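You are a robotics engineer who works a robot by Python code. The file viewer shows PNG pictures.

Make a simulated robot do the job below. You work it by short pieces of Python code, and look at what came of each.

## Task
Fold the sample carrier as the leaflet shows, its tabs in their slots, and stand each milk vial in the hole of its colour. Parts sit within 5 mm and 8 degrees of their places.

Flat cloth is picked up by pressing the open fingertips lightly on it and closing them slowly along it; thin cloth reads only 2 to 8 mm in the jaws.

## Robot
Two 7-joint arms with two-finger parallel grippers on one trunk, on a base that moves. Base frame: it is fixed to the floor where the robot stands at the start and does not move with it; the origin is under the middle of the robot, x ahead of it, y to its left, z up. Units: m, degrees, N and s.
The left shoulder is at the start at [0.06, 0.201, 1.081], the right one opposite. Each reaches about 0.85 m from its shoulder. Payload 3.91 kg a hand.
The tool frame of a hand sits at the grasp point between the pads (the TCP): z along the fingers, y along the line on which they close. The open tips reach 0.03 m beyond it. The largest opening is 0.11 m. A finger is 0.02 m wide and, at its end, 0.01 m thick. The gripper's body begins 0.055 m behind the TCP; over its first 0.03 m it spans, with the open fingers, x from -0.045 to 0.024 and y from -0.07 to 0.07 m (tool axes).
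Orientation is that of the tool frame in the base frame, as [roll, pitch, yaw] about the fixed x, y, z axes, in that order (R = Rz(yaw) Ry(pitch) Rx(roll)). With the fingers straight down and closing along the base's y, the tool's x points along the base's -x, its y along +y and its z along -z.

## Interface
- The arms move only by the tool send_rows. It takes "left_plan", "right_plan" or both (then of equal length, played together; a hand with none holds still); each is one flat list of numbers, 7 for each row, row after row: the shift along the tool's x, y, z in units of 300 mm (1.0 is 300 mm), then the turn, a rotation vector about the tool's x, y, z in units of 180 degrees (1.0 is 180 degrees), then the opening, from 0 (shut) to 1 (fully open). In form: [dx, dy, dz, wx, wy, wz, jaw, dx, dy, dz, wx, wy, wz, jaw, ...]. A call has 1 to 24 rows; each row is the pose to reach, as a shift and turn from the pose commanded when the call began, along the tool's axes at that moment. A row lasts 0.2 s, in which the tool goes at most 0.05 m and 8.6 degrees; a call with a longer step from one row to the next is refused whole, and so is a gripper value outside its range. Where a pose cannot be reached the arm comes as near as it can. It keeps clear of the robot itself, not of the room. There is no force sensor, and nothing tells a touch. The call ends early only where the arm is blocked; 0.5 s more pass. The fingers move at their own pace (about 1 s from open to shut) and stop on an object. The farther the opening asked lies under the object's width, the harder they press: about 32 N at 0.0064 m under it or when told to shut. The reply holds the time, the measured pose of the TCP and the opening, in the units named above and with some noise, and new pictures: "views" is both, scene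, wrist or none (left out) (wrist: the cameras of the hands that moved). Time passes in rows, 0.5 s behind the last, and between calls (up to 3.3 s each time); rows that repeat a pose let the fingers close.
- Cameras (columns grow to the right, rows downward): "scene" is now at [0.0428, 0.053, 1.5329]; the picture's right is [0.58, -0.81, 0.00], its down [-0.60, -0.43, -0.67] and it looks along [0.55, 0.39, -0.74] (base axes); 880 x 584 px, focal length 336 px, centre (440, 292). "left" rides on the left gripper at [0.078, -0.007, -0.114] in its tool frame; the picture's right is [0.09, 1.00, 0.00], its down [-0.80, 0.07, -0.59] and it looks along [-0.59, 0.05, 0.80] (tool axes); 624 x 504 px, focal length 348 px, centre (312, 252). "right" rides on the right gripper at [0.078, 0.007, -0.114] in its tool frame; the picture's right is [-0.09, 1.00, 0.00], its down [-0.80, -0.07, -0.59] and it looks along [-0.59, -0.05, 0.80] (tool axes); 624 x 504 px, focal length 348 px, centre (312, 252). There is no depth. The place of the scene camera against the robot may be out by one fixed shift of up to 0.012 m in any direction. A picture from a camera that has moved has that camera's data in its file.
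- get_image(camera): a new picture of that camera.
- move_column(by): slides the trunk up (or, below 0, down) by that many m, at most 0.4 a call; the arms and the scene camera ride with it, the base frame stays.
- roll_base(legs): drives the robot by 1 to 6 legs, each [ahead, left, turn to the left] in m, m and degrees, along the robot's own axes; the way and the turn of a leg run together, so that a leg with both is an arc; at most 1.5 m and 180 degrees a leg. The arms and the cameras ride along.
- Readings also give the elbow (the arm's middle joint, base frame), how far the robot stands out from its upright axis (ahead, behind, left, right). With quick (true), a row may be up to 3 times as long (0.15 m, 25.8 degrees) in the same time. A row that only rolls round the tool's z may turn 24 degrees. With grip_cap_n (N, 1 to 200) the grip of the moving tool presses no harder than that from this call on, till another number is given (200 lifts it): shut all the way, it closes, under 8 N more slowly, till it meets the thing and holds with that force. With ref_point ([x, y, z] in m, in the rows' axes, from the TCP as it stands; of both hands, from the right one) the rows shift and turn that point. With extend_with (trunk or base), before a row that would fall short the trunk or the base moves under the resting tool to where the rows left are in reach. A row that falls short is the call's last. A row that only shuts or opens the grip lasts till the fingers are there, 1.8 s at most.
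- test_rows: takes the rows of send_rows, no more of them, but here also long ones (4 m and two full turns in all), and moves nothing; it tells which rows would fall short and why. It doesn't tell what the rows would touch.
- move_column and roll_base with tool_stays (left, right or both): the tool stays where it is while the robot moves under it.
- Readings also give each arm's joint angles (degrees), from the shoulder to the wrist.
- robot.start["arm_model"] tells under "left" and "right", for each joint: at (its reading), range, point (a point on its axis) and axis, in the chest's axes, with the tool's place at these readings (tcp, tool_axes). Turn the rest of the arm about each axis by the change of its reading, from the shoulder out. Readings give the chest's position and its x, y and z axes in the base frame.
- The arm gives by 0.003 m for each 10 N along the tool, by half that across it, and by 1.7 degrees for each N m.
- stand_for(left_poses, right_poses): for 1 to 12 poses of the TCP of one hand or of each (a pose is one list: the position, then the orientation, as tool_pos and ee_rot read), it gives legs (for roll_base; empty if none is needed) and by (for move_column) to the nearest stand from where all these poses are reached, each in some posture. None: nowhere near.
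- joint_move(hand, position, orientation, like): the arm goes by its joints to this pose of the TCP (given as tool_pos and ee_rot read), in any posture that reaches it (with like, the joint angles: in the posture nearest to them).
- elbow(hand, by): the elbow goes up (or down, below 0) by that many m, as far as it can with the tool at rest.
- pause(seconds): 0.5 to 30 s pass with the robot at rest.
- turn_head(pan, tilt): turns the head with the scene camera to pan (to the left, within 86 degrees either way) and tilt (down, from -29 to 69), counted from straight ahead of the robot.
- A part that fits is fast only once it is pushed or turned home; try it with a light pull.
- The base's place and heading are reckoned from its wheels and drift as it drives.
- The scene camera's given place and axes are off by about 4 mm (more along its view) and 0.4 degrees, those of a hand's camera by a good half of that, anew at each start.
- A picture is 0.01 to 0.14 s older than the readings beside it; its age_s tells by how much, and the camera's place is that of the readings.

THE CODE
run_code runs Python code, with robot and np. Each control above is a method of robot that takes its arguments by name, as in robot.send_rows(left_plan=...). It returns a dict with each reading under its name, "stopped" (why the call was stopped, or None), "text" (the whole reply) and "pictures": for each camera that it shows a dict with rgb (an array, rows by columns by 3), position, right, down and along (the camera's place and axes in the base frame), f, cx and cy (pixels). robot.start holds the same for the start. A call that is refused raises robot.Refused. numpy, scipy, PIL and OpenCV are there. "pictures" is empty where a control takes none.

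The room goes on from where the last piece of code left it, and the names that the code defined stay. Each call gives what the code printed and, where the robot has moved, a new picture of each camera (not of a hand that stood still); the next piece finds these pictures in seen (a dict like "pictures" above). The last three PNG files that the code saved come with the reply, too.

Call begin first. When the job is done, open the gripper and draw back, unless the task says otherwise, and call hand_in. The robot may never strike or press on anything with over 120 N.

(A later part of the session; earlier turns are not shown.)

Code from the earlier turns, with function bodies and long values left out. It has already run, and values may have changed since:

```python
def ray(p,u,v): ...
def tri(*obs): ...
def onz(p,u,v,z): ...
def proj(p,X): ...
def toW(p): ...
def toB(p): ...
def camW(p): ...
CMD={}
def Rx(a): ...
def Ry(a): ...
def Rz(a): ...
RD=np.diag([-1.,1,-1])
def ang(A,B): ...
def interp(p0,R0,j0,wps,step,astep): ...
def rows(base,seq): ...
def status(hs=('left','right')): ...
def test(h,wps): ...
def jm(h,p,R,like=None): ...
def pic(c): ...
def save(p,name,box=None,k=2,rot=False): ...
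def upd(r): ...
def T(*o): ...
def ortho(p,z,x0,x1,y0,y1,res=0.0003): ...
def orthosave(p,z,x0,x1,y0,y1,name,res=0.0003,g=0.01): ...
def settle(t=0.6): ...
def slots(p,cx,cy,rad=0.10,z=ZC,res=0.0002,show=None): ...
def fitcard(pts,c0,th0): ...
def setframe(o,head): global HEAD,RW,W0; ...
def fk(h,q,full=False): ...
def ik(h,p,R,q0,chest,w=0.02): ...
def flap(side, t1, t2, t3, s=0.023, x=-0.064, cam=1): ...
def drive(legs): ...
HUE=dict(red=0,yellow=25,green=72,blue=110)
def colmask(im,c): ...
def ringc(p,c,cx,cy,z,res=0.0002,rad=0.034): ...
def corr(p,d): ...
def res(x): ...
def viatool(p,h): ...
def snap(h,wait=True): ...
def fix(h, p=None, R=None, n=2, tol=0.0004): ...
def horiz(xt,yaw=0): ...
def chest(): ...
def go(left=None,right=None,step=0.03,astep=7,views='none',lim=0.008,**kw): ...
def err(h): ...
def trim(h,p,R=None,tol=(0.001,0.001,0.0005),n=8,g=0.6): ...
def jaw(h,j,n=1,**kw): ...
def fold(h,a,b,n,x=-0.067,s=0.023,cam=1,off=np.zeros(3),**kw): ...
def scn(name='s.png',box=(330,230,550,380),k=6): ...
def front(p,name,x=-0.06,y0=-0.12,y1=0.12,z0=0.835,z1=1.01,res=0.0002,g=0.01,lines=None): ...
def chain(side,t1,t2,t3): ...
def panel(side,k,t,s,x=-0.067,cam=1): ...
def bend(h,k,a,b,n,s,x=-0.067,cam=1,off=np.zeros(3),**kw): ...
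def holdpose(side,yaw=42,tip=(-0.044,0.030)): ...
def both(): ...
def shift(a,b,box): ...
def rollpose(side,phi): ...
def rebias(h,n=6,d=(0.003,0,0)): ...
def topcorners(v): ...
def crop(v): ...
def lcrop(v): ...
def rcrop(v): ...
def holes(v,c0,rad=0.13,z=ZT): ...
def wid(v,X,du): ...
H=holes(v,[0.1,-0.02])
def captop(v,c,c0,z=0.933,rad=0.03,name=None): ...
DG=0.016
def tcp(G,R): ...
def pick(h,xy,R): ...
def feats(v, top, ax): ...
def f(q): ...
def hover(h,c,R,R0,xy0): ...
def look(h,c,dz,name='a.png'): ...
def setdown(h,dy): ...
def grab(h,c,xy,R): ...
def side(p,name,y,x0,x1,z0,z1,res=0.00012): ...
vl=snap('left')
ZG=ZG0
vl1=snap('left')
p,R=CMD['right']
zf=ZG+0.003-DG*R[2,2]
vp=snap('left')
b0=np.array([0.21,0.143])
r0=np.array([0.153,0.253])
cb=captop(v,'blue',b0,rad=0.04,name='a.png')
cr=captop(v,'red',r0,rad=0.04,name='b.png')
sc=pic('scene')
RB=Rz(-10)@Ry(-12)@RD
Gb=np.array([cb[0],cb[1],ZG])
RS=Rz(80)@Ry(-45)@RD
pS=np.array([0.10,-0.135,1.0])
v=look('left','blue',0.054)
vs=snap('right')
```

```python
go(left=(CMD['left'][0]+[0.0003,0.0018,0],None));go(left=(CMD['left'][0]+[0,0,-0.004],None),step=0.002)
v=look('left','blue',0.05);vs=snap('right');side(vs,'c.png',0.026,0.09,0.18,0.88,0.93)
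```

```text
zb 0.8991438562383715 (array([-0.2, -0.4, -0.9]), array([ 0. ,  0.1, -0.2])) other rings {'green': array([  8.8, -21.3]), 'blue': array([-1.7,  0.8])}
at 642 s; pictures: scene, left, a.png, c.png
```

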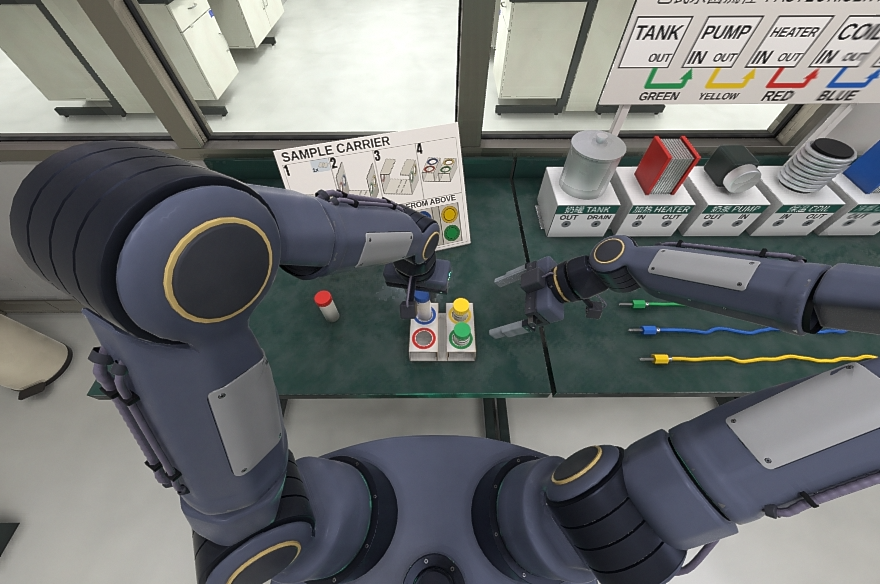

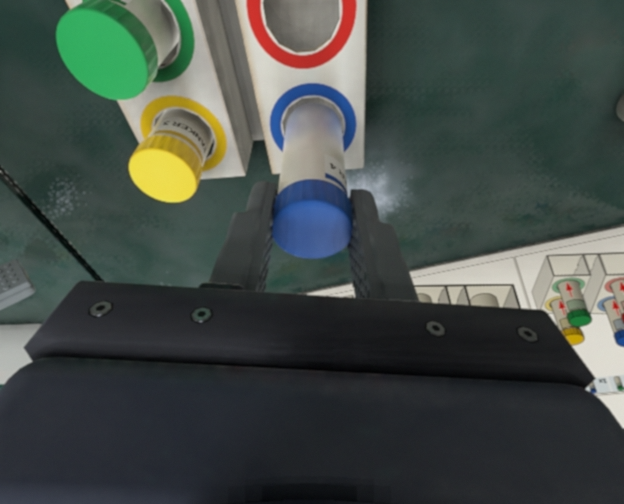

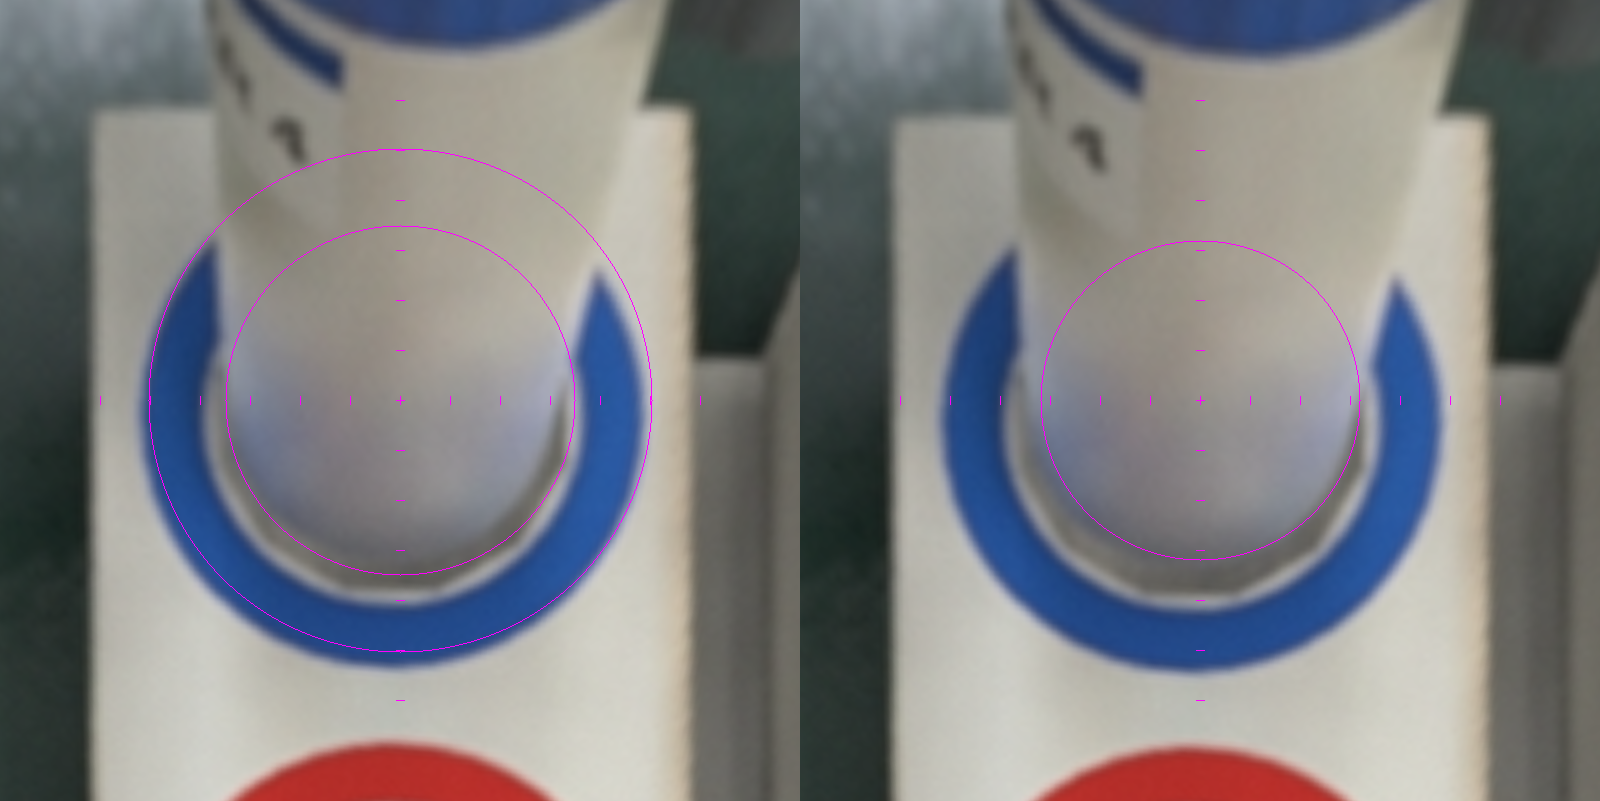

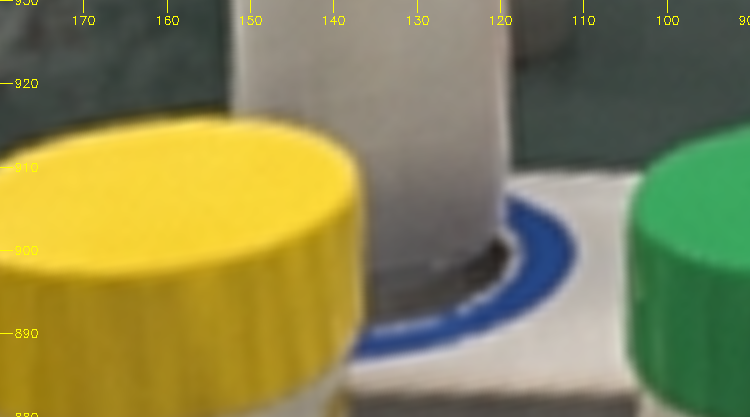

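```python
def insert(h,o,dy,box):
    v0=snap(o)
    go(**{h:(CMD[h][0]+[0,0,-0.008],None)},step=0.002);v1=snap(o);s_=shift(v0,v1,box);print('carrier shift',s_)
    if max(abs(s_[0]),abs(s_[1]))>1.3: raise RuntimeError('carrier moved')
    p,R=CMD[h];zf=ZG+0.003-DG*R[2,2]
    go(**{h:([p[0],p[1]+dy,zf+0.003],R)},step=0.005);E=[]
    for i in range(4):
        go(**{h:(CMD[h][0]+[0,0,-0.001],None)});settle(0.5);print(round((CMD[h][0][2]-zf)*1e3,1),err(h)[0])
    return snap(o)
vs=insert('left','right',0.0007,(335,150,415,182));side(vs,'c.png',0.026,0.04,0.18,0.87,0.96)
```

```text
carrier shift (0.0, 0.0, 1.0)
2.0 [ 0.5 -1.9  0.5]
1.0 [-0.9 -0.3 -0.2]
0.0 [ 1.7  0.3 -1.4]
-1.0 [ 1.3 -0.3  0.6]
at 651 s; pictures: scene, left, c.png
```

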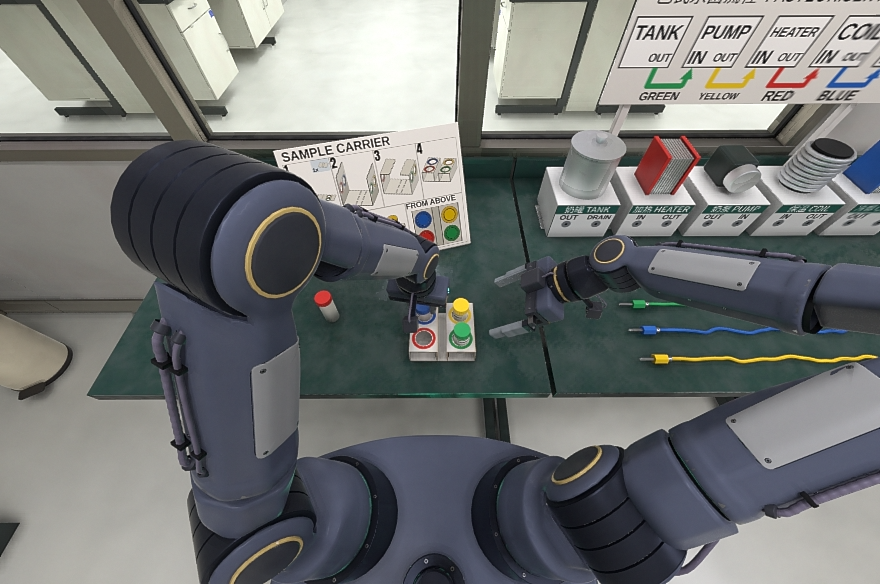

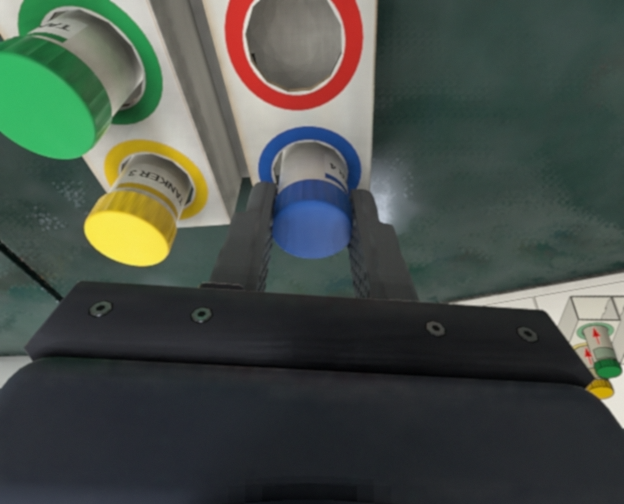

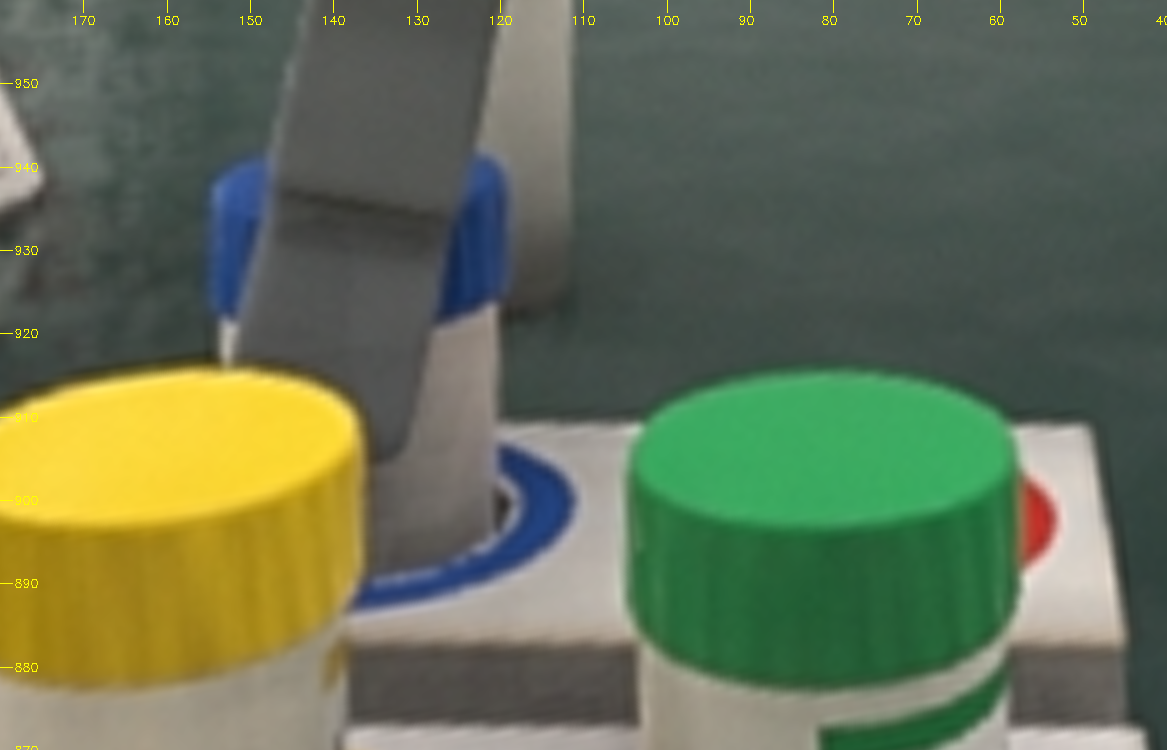

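```python
va=snap('left');jaw('left',0.46);vb_=snap('left');print('cap moved',shift(va,vb_,(290,175,335,250)))
go(left=(CMD['left'][0]+[0,0,0.08],None),step=0.012)
Gr=np.array([cr[0],cr[1],ZG])
go(left=[(tcp(Gr+[0,0,0.085],RB),RB,0.55),(tcp(Gr+[0,0,0.04],RB),RB)])
vb=grab('left','red',cr[:2],RB)
go(right=(pS+[0.01,0,0],RS))
H['red'][:2]=[0.0785,0.0272]
hover('left','red',RB,RB,cr[:2])
go(left=(CMD['left'][0]+[0,0,-0.002],None))
v=look('left','red',0.052);vs=snap('right');side(vs,'c.png',0.026,0.04,0.18,0.87,1.0)
```

```text
cap moved (-1.75, 1.0, 0.99)
cap off: across 1.2 along 0.4 r 17.5
cap off: across -0.2 along 0.9 r 17.5
opening 0.0326
0.003 0.0326 (0.0, 0.0, 1.0)
0.012 0.0325 (0.0, 0.0, 1.0)
zb 0.902643951620957 (array([ 1.7, -0.3,  0.6]), array([-0.2,  0.1, -0.2])) other rings {'red': array([1.6, 0.6])}
at 674 s; pictures: scene, right, left, b.png, a.png, c.png
```

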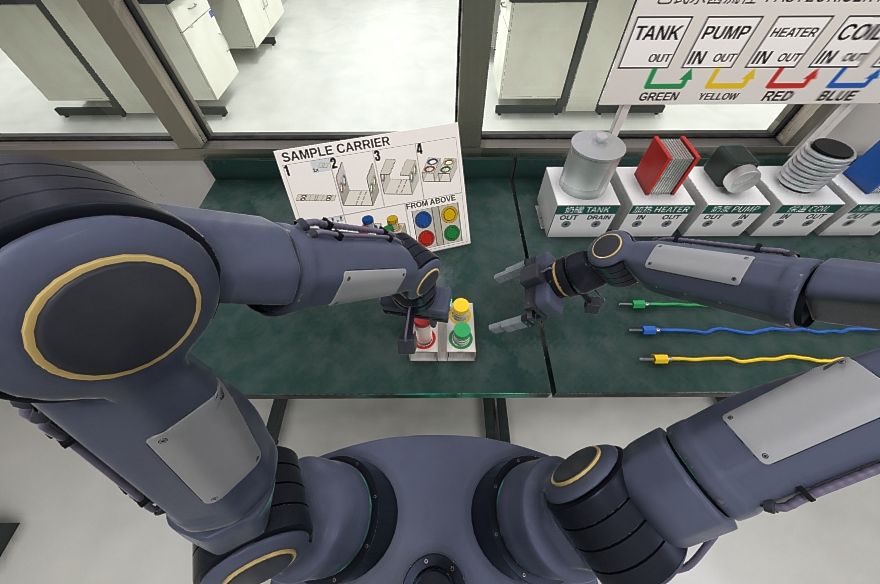

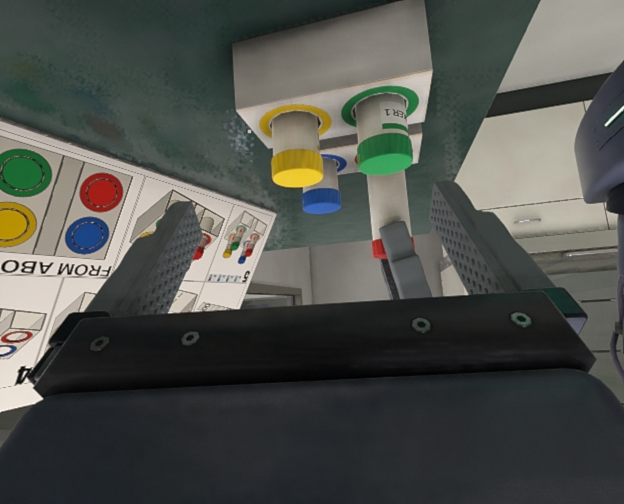

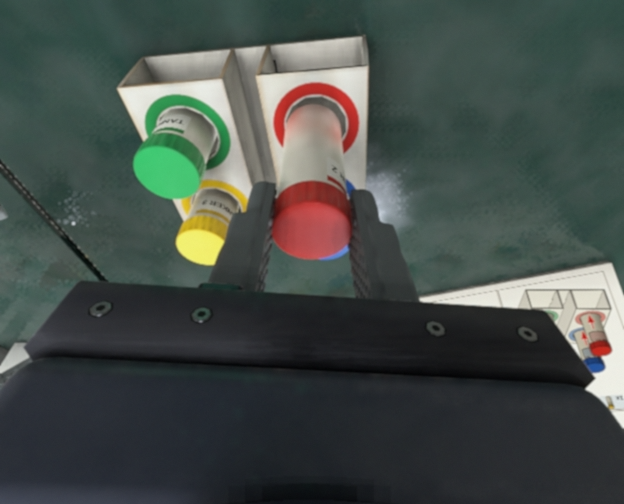

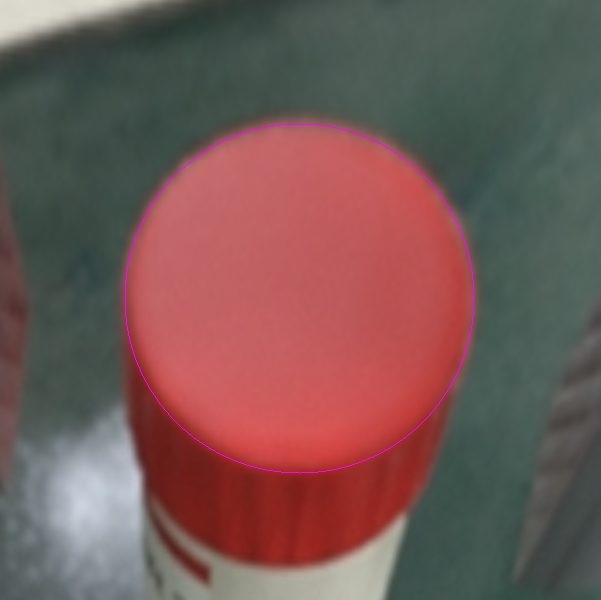

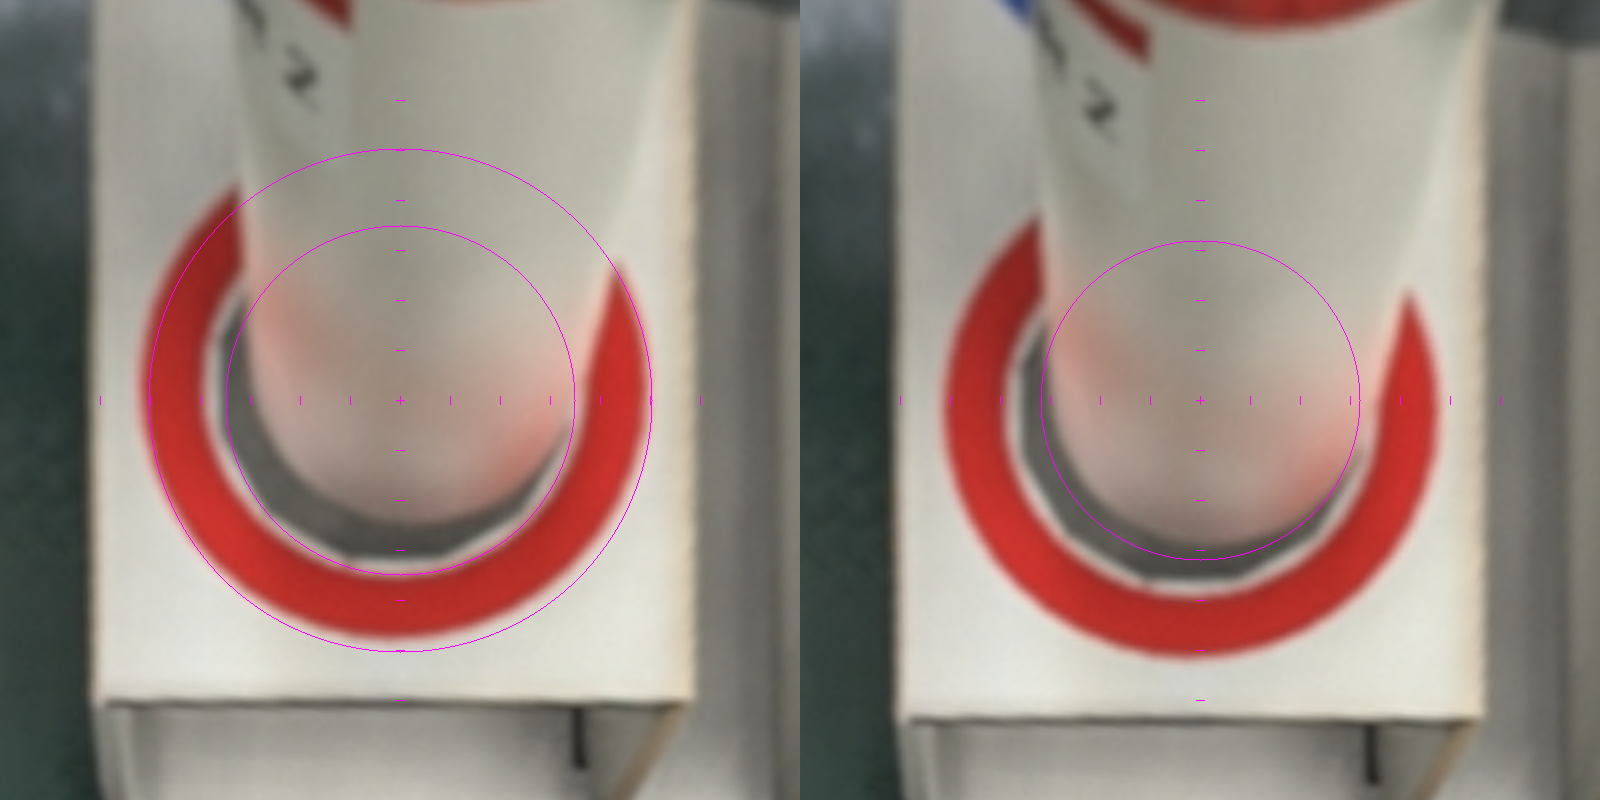

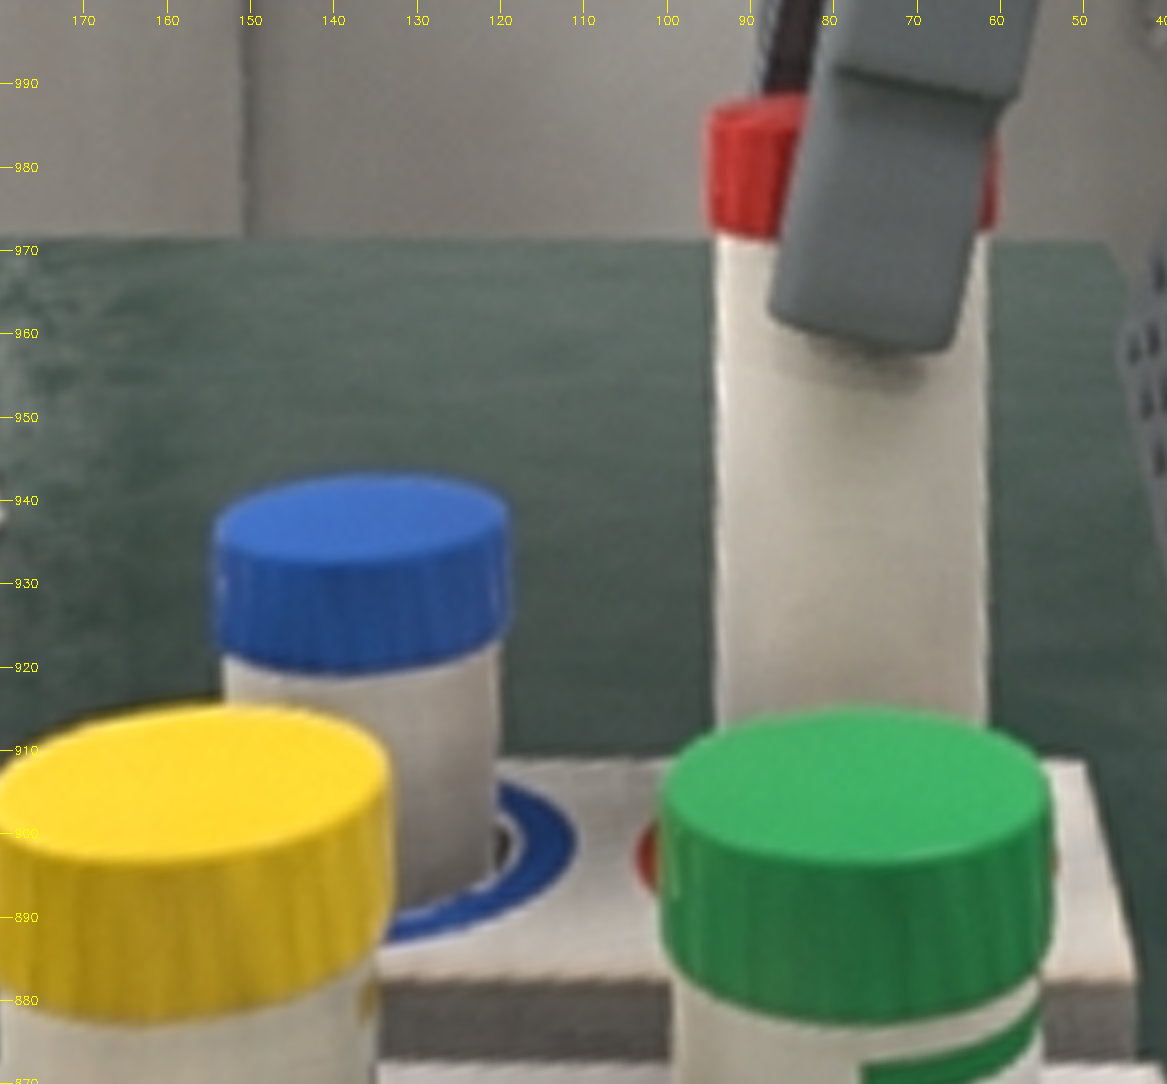

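```python
go(left=(CMD['left'][0]+[0.0003,0.002,0],None));go(left=(CMD['left'][0]+[0,0,-0.0015],None))
v=look('left','red',0.05)
```

```text
zb 0.902143951620957 (array([ 1. , -0.1,  1.6]), array([-0.2,  0.1, -0.2])) other rings {'red': array([-0.1, -0.1])}
at 676 s; pictures: scene, a.png
```

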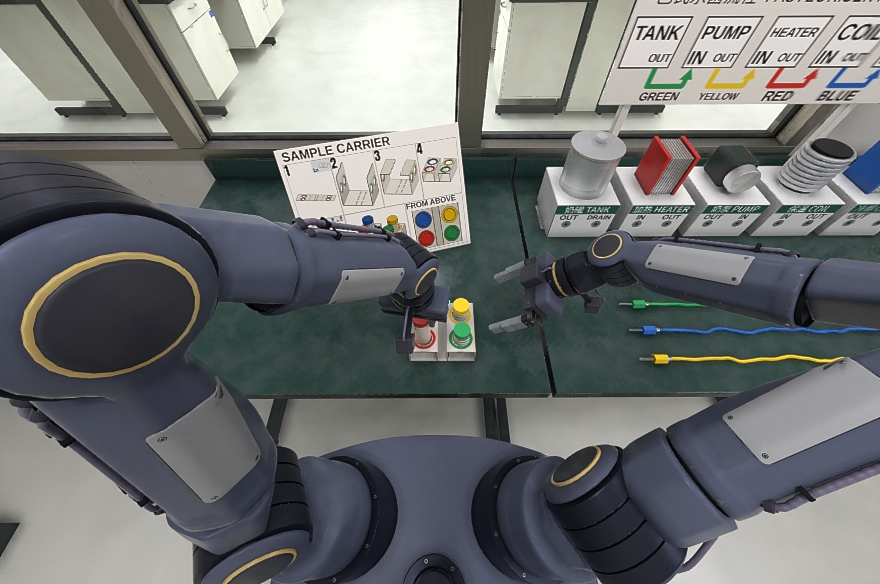

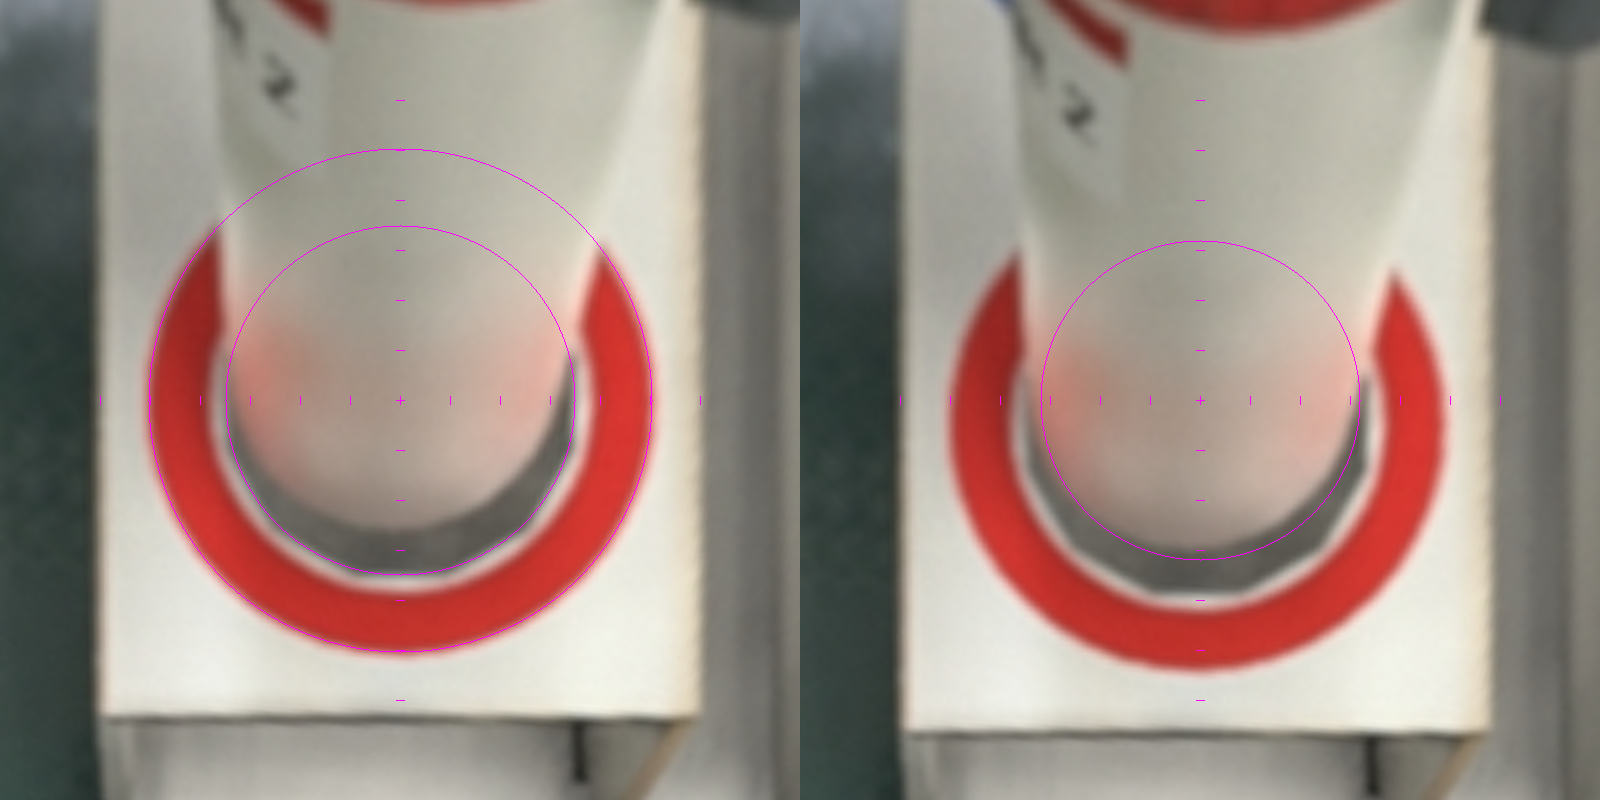

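```python
go(left=(CMD['left'][0]+[-0.0008,-0.0005,0],None))
vs=insert('left','right',0.0007,(322,148,356,178));side(vs,'c.png',0.026,0.04,0.18,0.87,0.96)
```

```text
carrier shift (0.0, 0.0, 1.0)
2.0 [ 0.2  0.9 -0.2]
1.0 [-0.4 -0.5  0.5]
0.0 [0.3 2.  0.8]
-1.0 [-0.5  0.7  1.1]
at 685 s; pictures: scene, left, c.png
```

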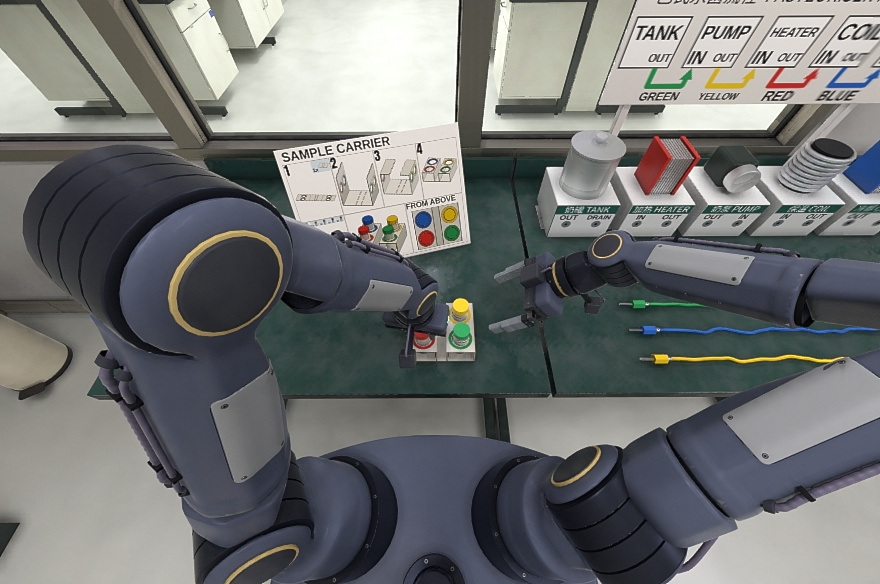

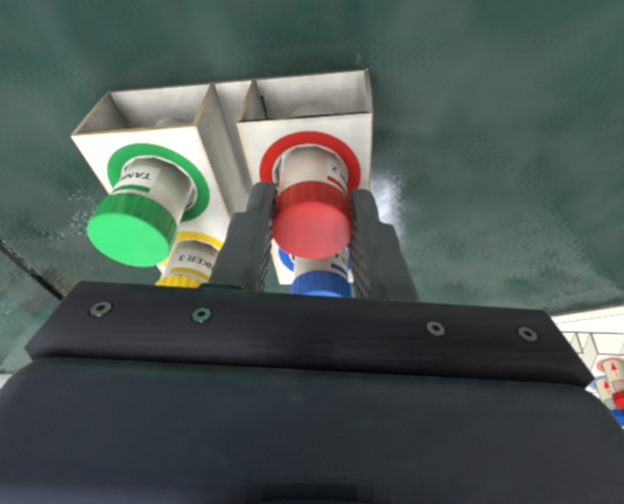

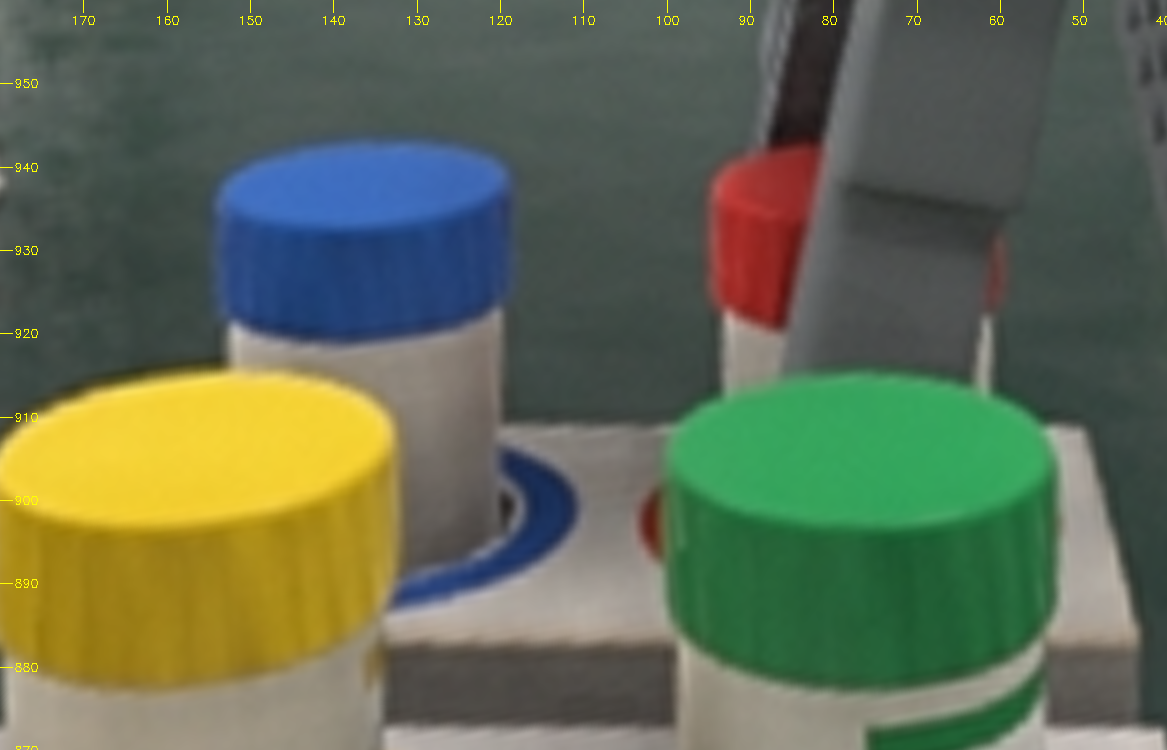

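```python
go(left=(CMD['left'][0]+[0,0,0.0008],None));jaw('left',0.46)
go(left=(CMD['left'][0]+[0,0,0.085],None),step=0.012)
go(left=([0.08,0.27,1.08],Ry(-10)@RD,1.0))
go(right=[([0.10,-0.13,1.06],Rz(40)@Ry(-25)@RD),([0.15,-0.018,1.06],Ry(12)@RD)]);v=snap('right')
for c in HUE: print(c,captop(v,c,H[c][:2],z=0.936,rad=0.022))
orthosave(v,0.936,0.03,0.19,-0.10,0.08,'a.png',res=0.00018);orthosave(v,0.898,0.03,0.19,-0.10,0.08,'b.png',res=0.00018)
```

```text
red [0.0795 0.0246 0.0209]
yellow [ 0.1359 -0.0508  0.0187]
green [ 0.0792 -0.0485  0.0198]
blue [0.1361 0.0277 0.0182]
at 696 s; pictures: scene, right, left, a.png, b.png
```

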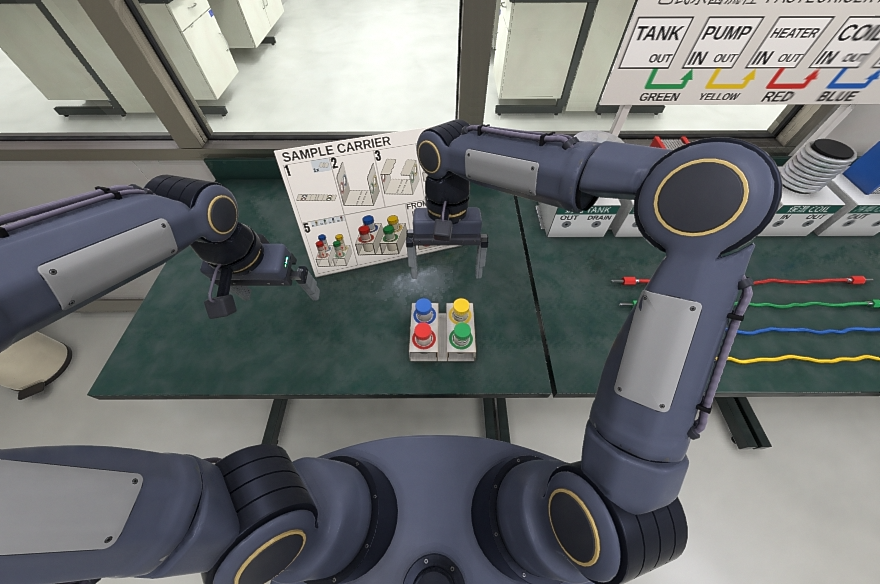

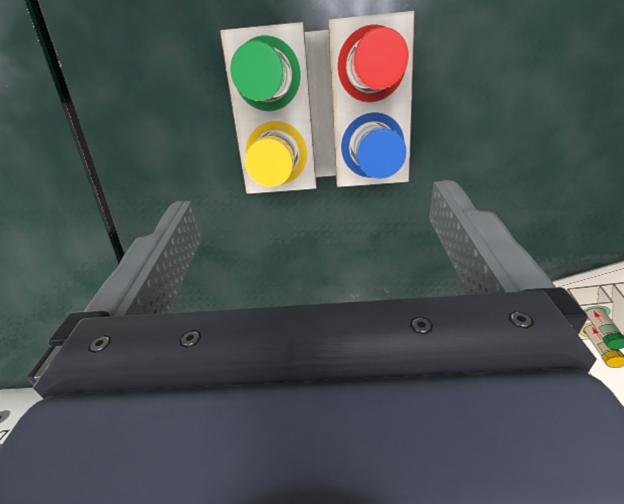

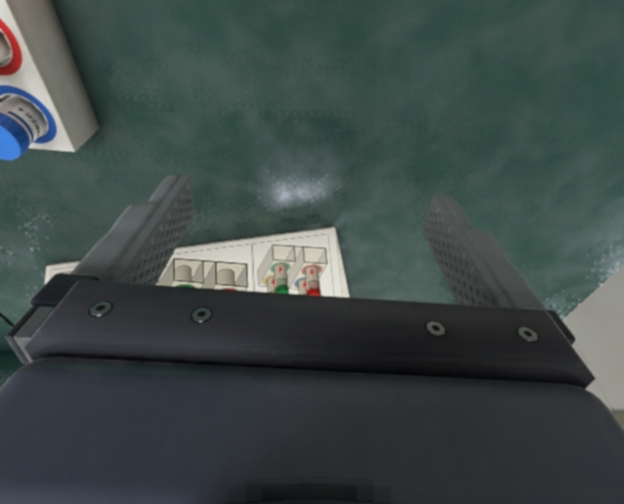

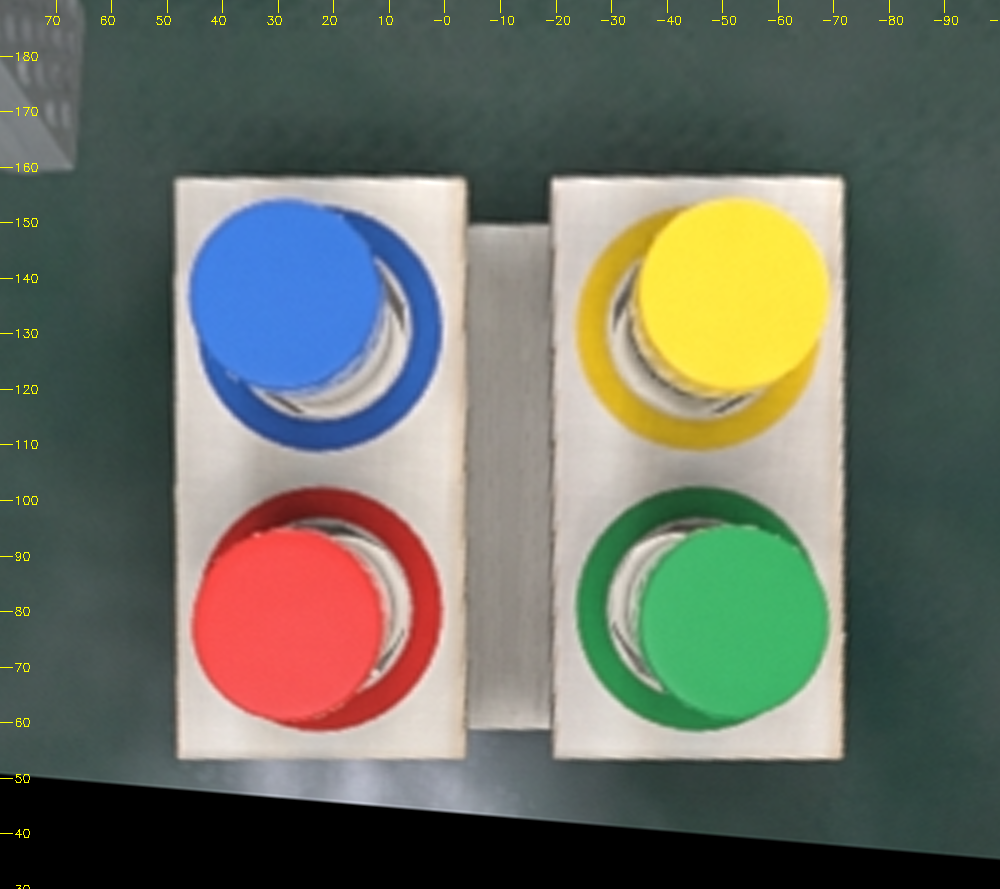

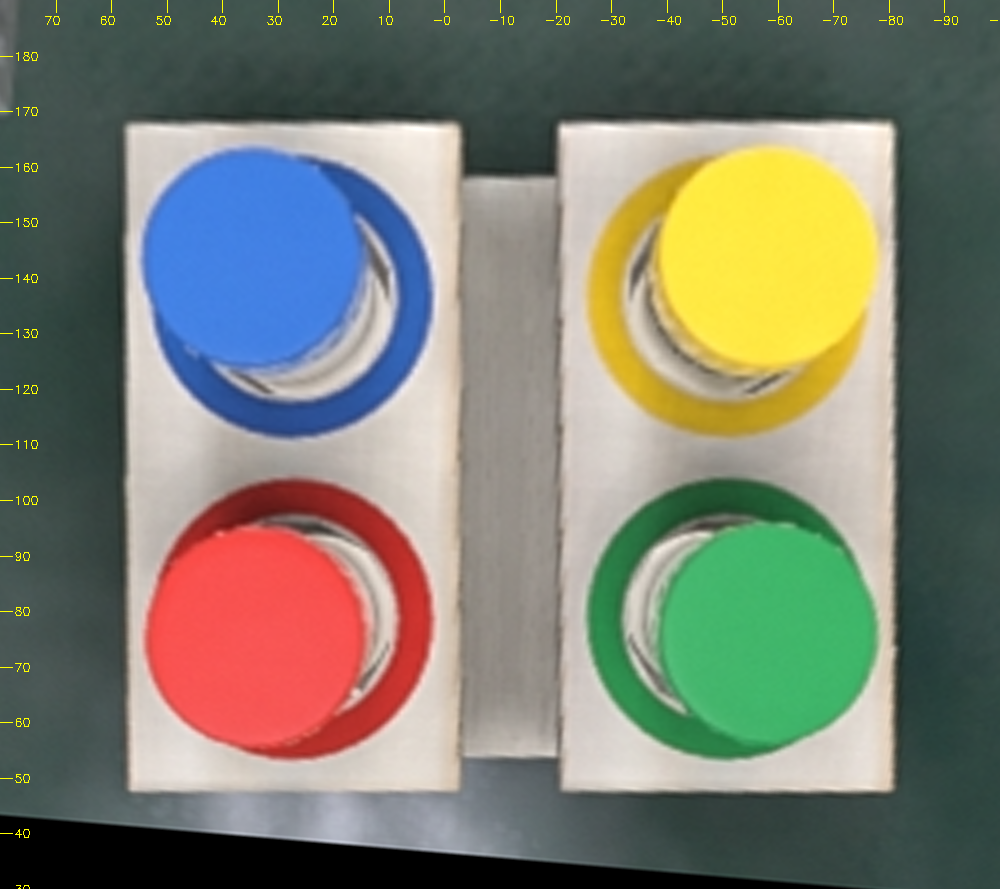

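```python
go(right=([0.08,-0.20,1.08],Ry(-15)@RD))
drive([[-0.30,0,0]])
RV=Ry(-75)@RD
pV=np.array([-0.02,-0.017,0.935])
test('right',[([-0.08,-0.1,1.0],Ry(-50)@RD),(pV,RV)])
go(right=[([-0.08,-0.1,1.0],Ry(-50)@RD),(pV,RV)]);vf=snap('right');status(['right'])
front(vf,'a.png',x=0.048,y0=-0.095,y1=0.07,z0=0.84,z1=0.95,res=0.00011)
```

```text
None [-0.1983, 0.1839, 15.6]
robot in W [-0.6012 -0.0007  0.    ] 0.2531537327953437
every row is in reach
right p [-0.0189 -0.0168  0.9352] z [ 0.966 -0.001 -0.259] y [0.001 1.    0.001] open 0.1097 q [-11.8, 64.2, 13.6, 107.7, -153.5, 73.2, 144.1] elb [-0.245 -0.192  1.246]
at 705 s; pictures: scene, right, left, a.png
```

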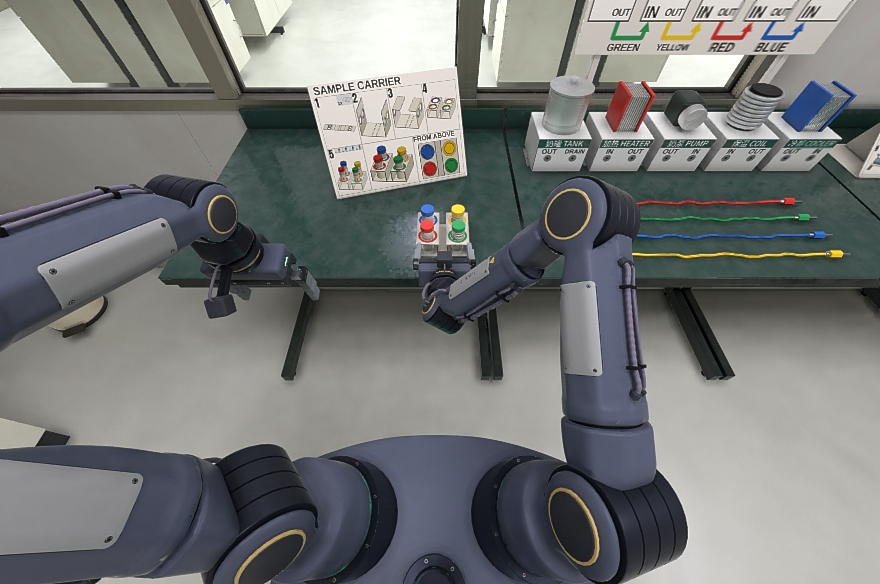

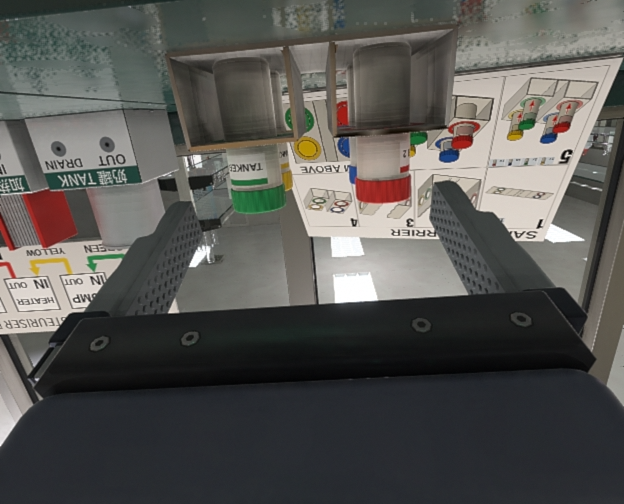

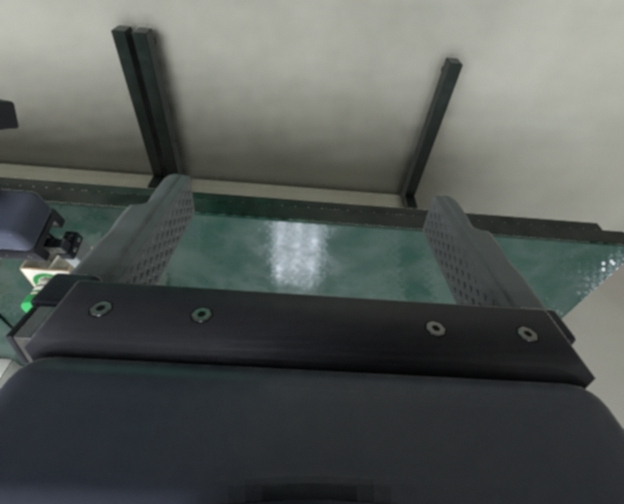

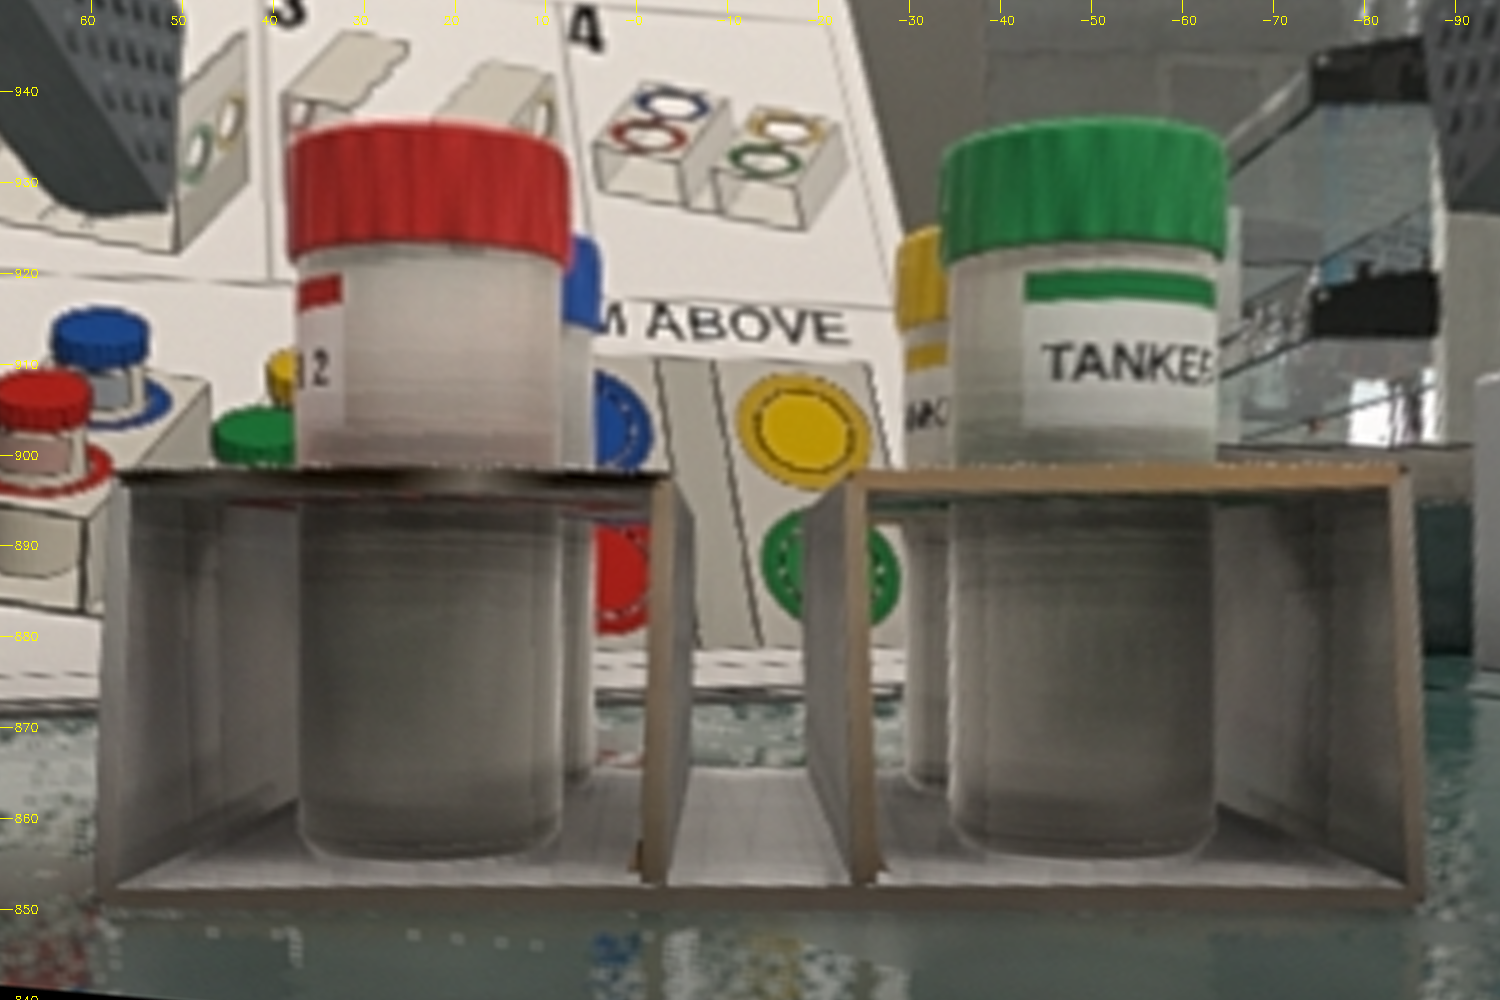

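```python
settle(30);v=snap('right')
print('Rtop',shift(vf,v,(255,125,305,160)),'Ltop',shift(vf,v,(322,115,365,150)),'base',shift(vf,v,(275,30,345,75)),'green',shift(vf,v,(225,175,292,220)),'red',shift(vf,v,(350,165,415,210)))
go(right=[([-0.07,-0.04,0.97],RV),([-0.14,-0.22,1.06],Ry(-55)@RD,1.0)])
upd(robot.turn_head(pan=0,tilt=48));scn('a.png',box=(280,90,620,330),k=4);status()
```

```text
Rtop (0.0, 0.0, 1.0) Ltop (0.0, 0.0, 1.0) base (0.0, 0.0, 1.0) green (0.0, 0.0, 1.0) red (0.0, 0.0, 1.0)
left p [-0.2259  0.2705  1.0787] z [ 0.174 -0.002 -0.985] y [-0.001  1.    -0.002] open 0.1099 q [-44.5, -0.7, -43.5, 115.3, -24.3, 57.3, 11.0] elb [-0.546  0.319  1.402]
right p [-0.1412 -0.2171  1.0587] z [ 0.822 -0.001 -0.569] y [ 0.001  1.    -0.001] open 0.1097 q [7.3, 6.5, 11.9, 135.2, -137.7, 24.1, 125.1] elb [-0.502 -0.322  1.402]
at 739 s; pictures: scene, right, a.png
```

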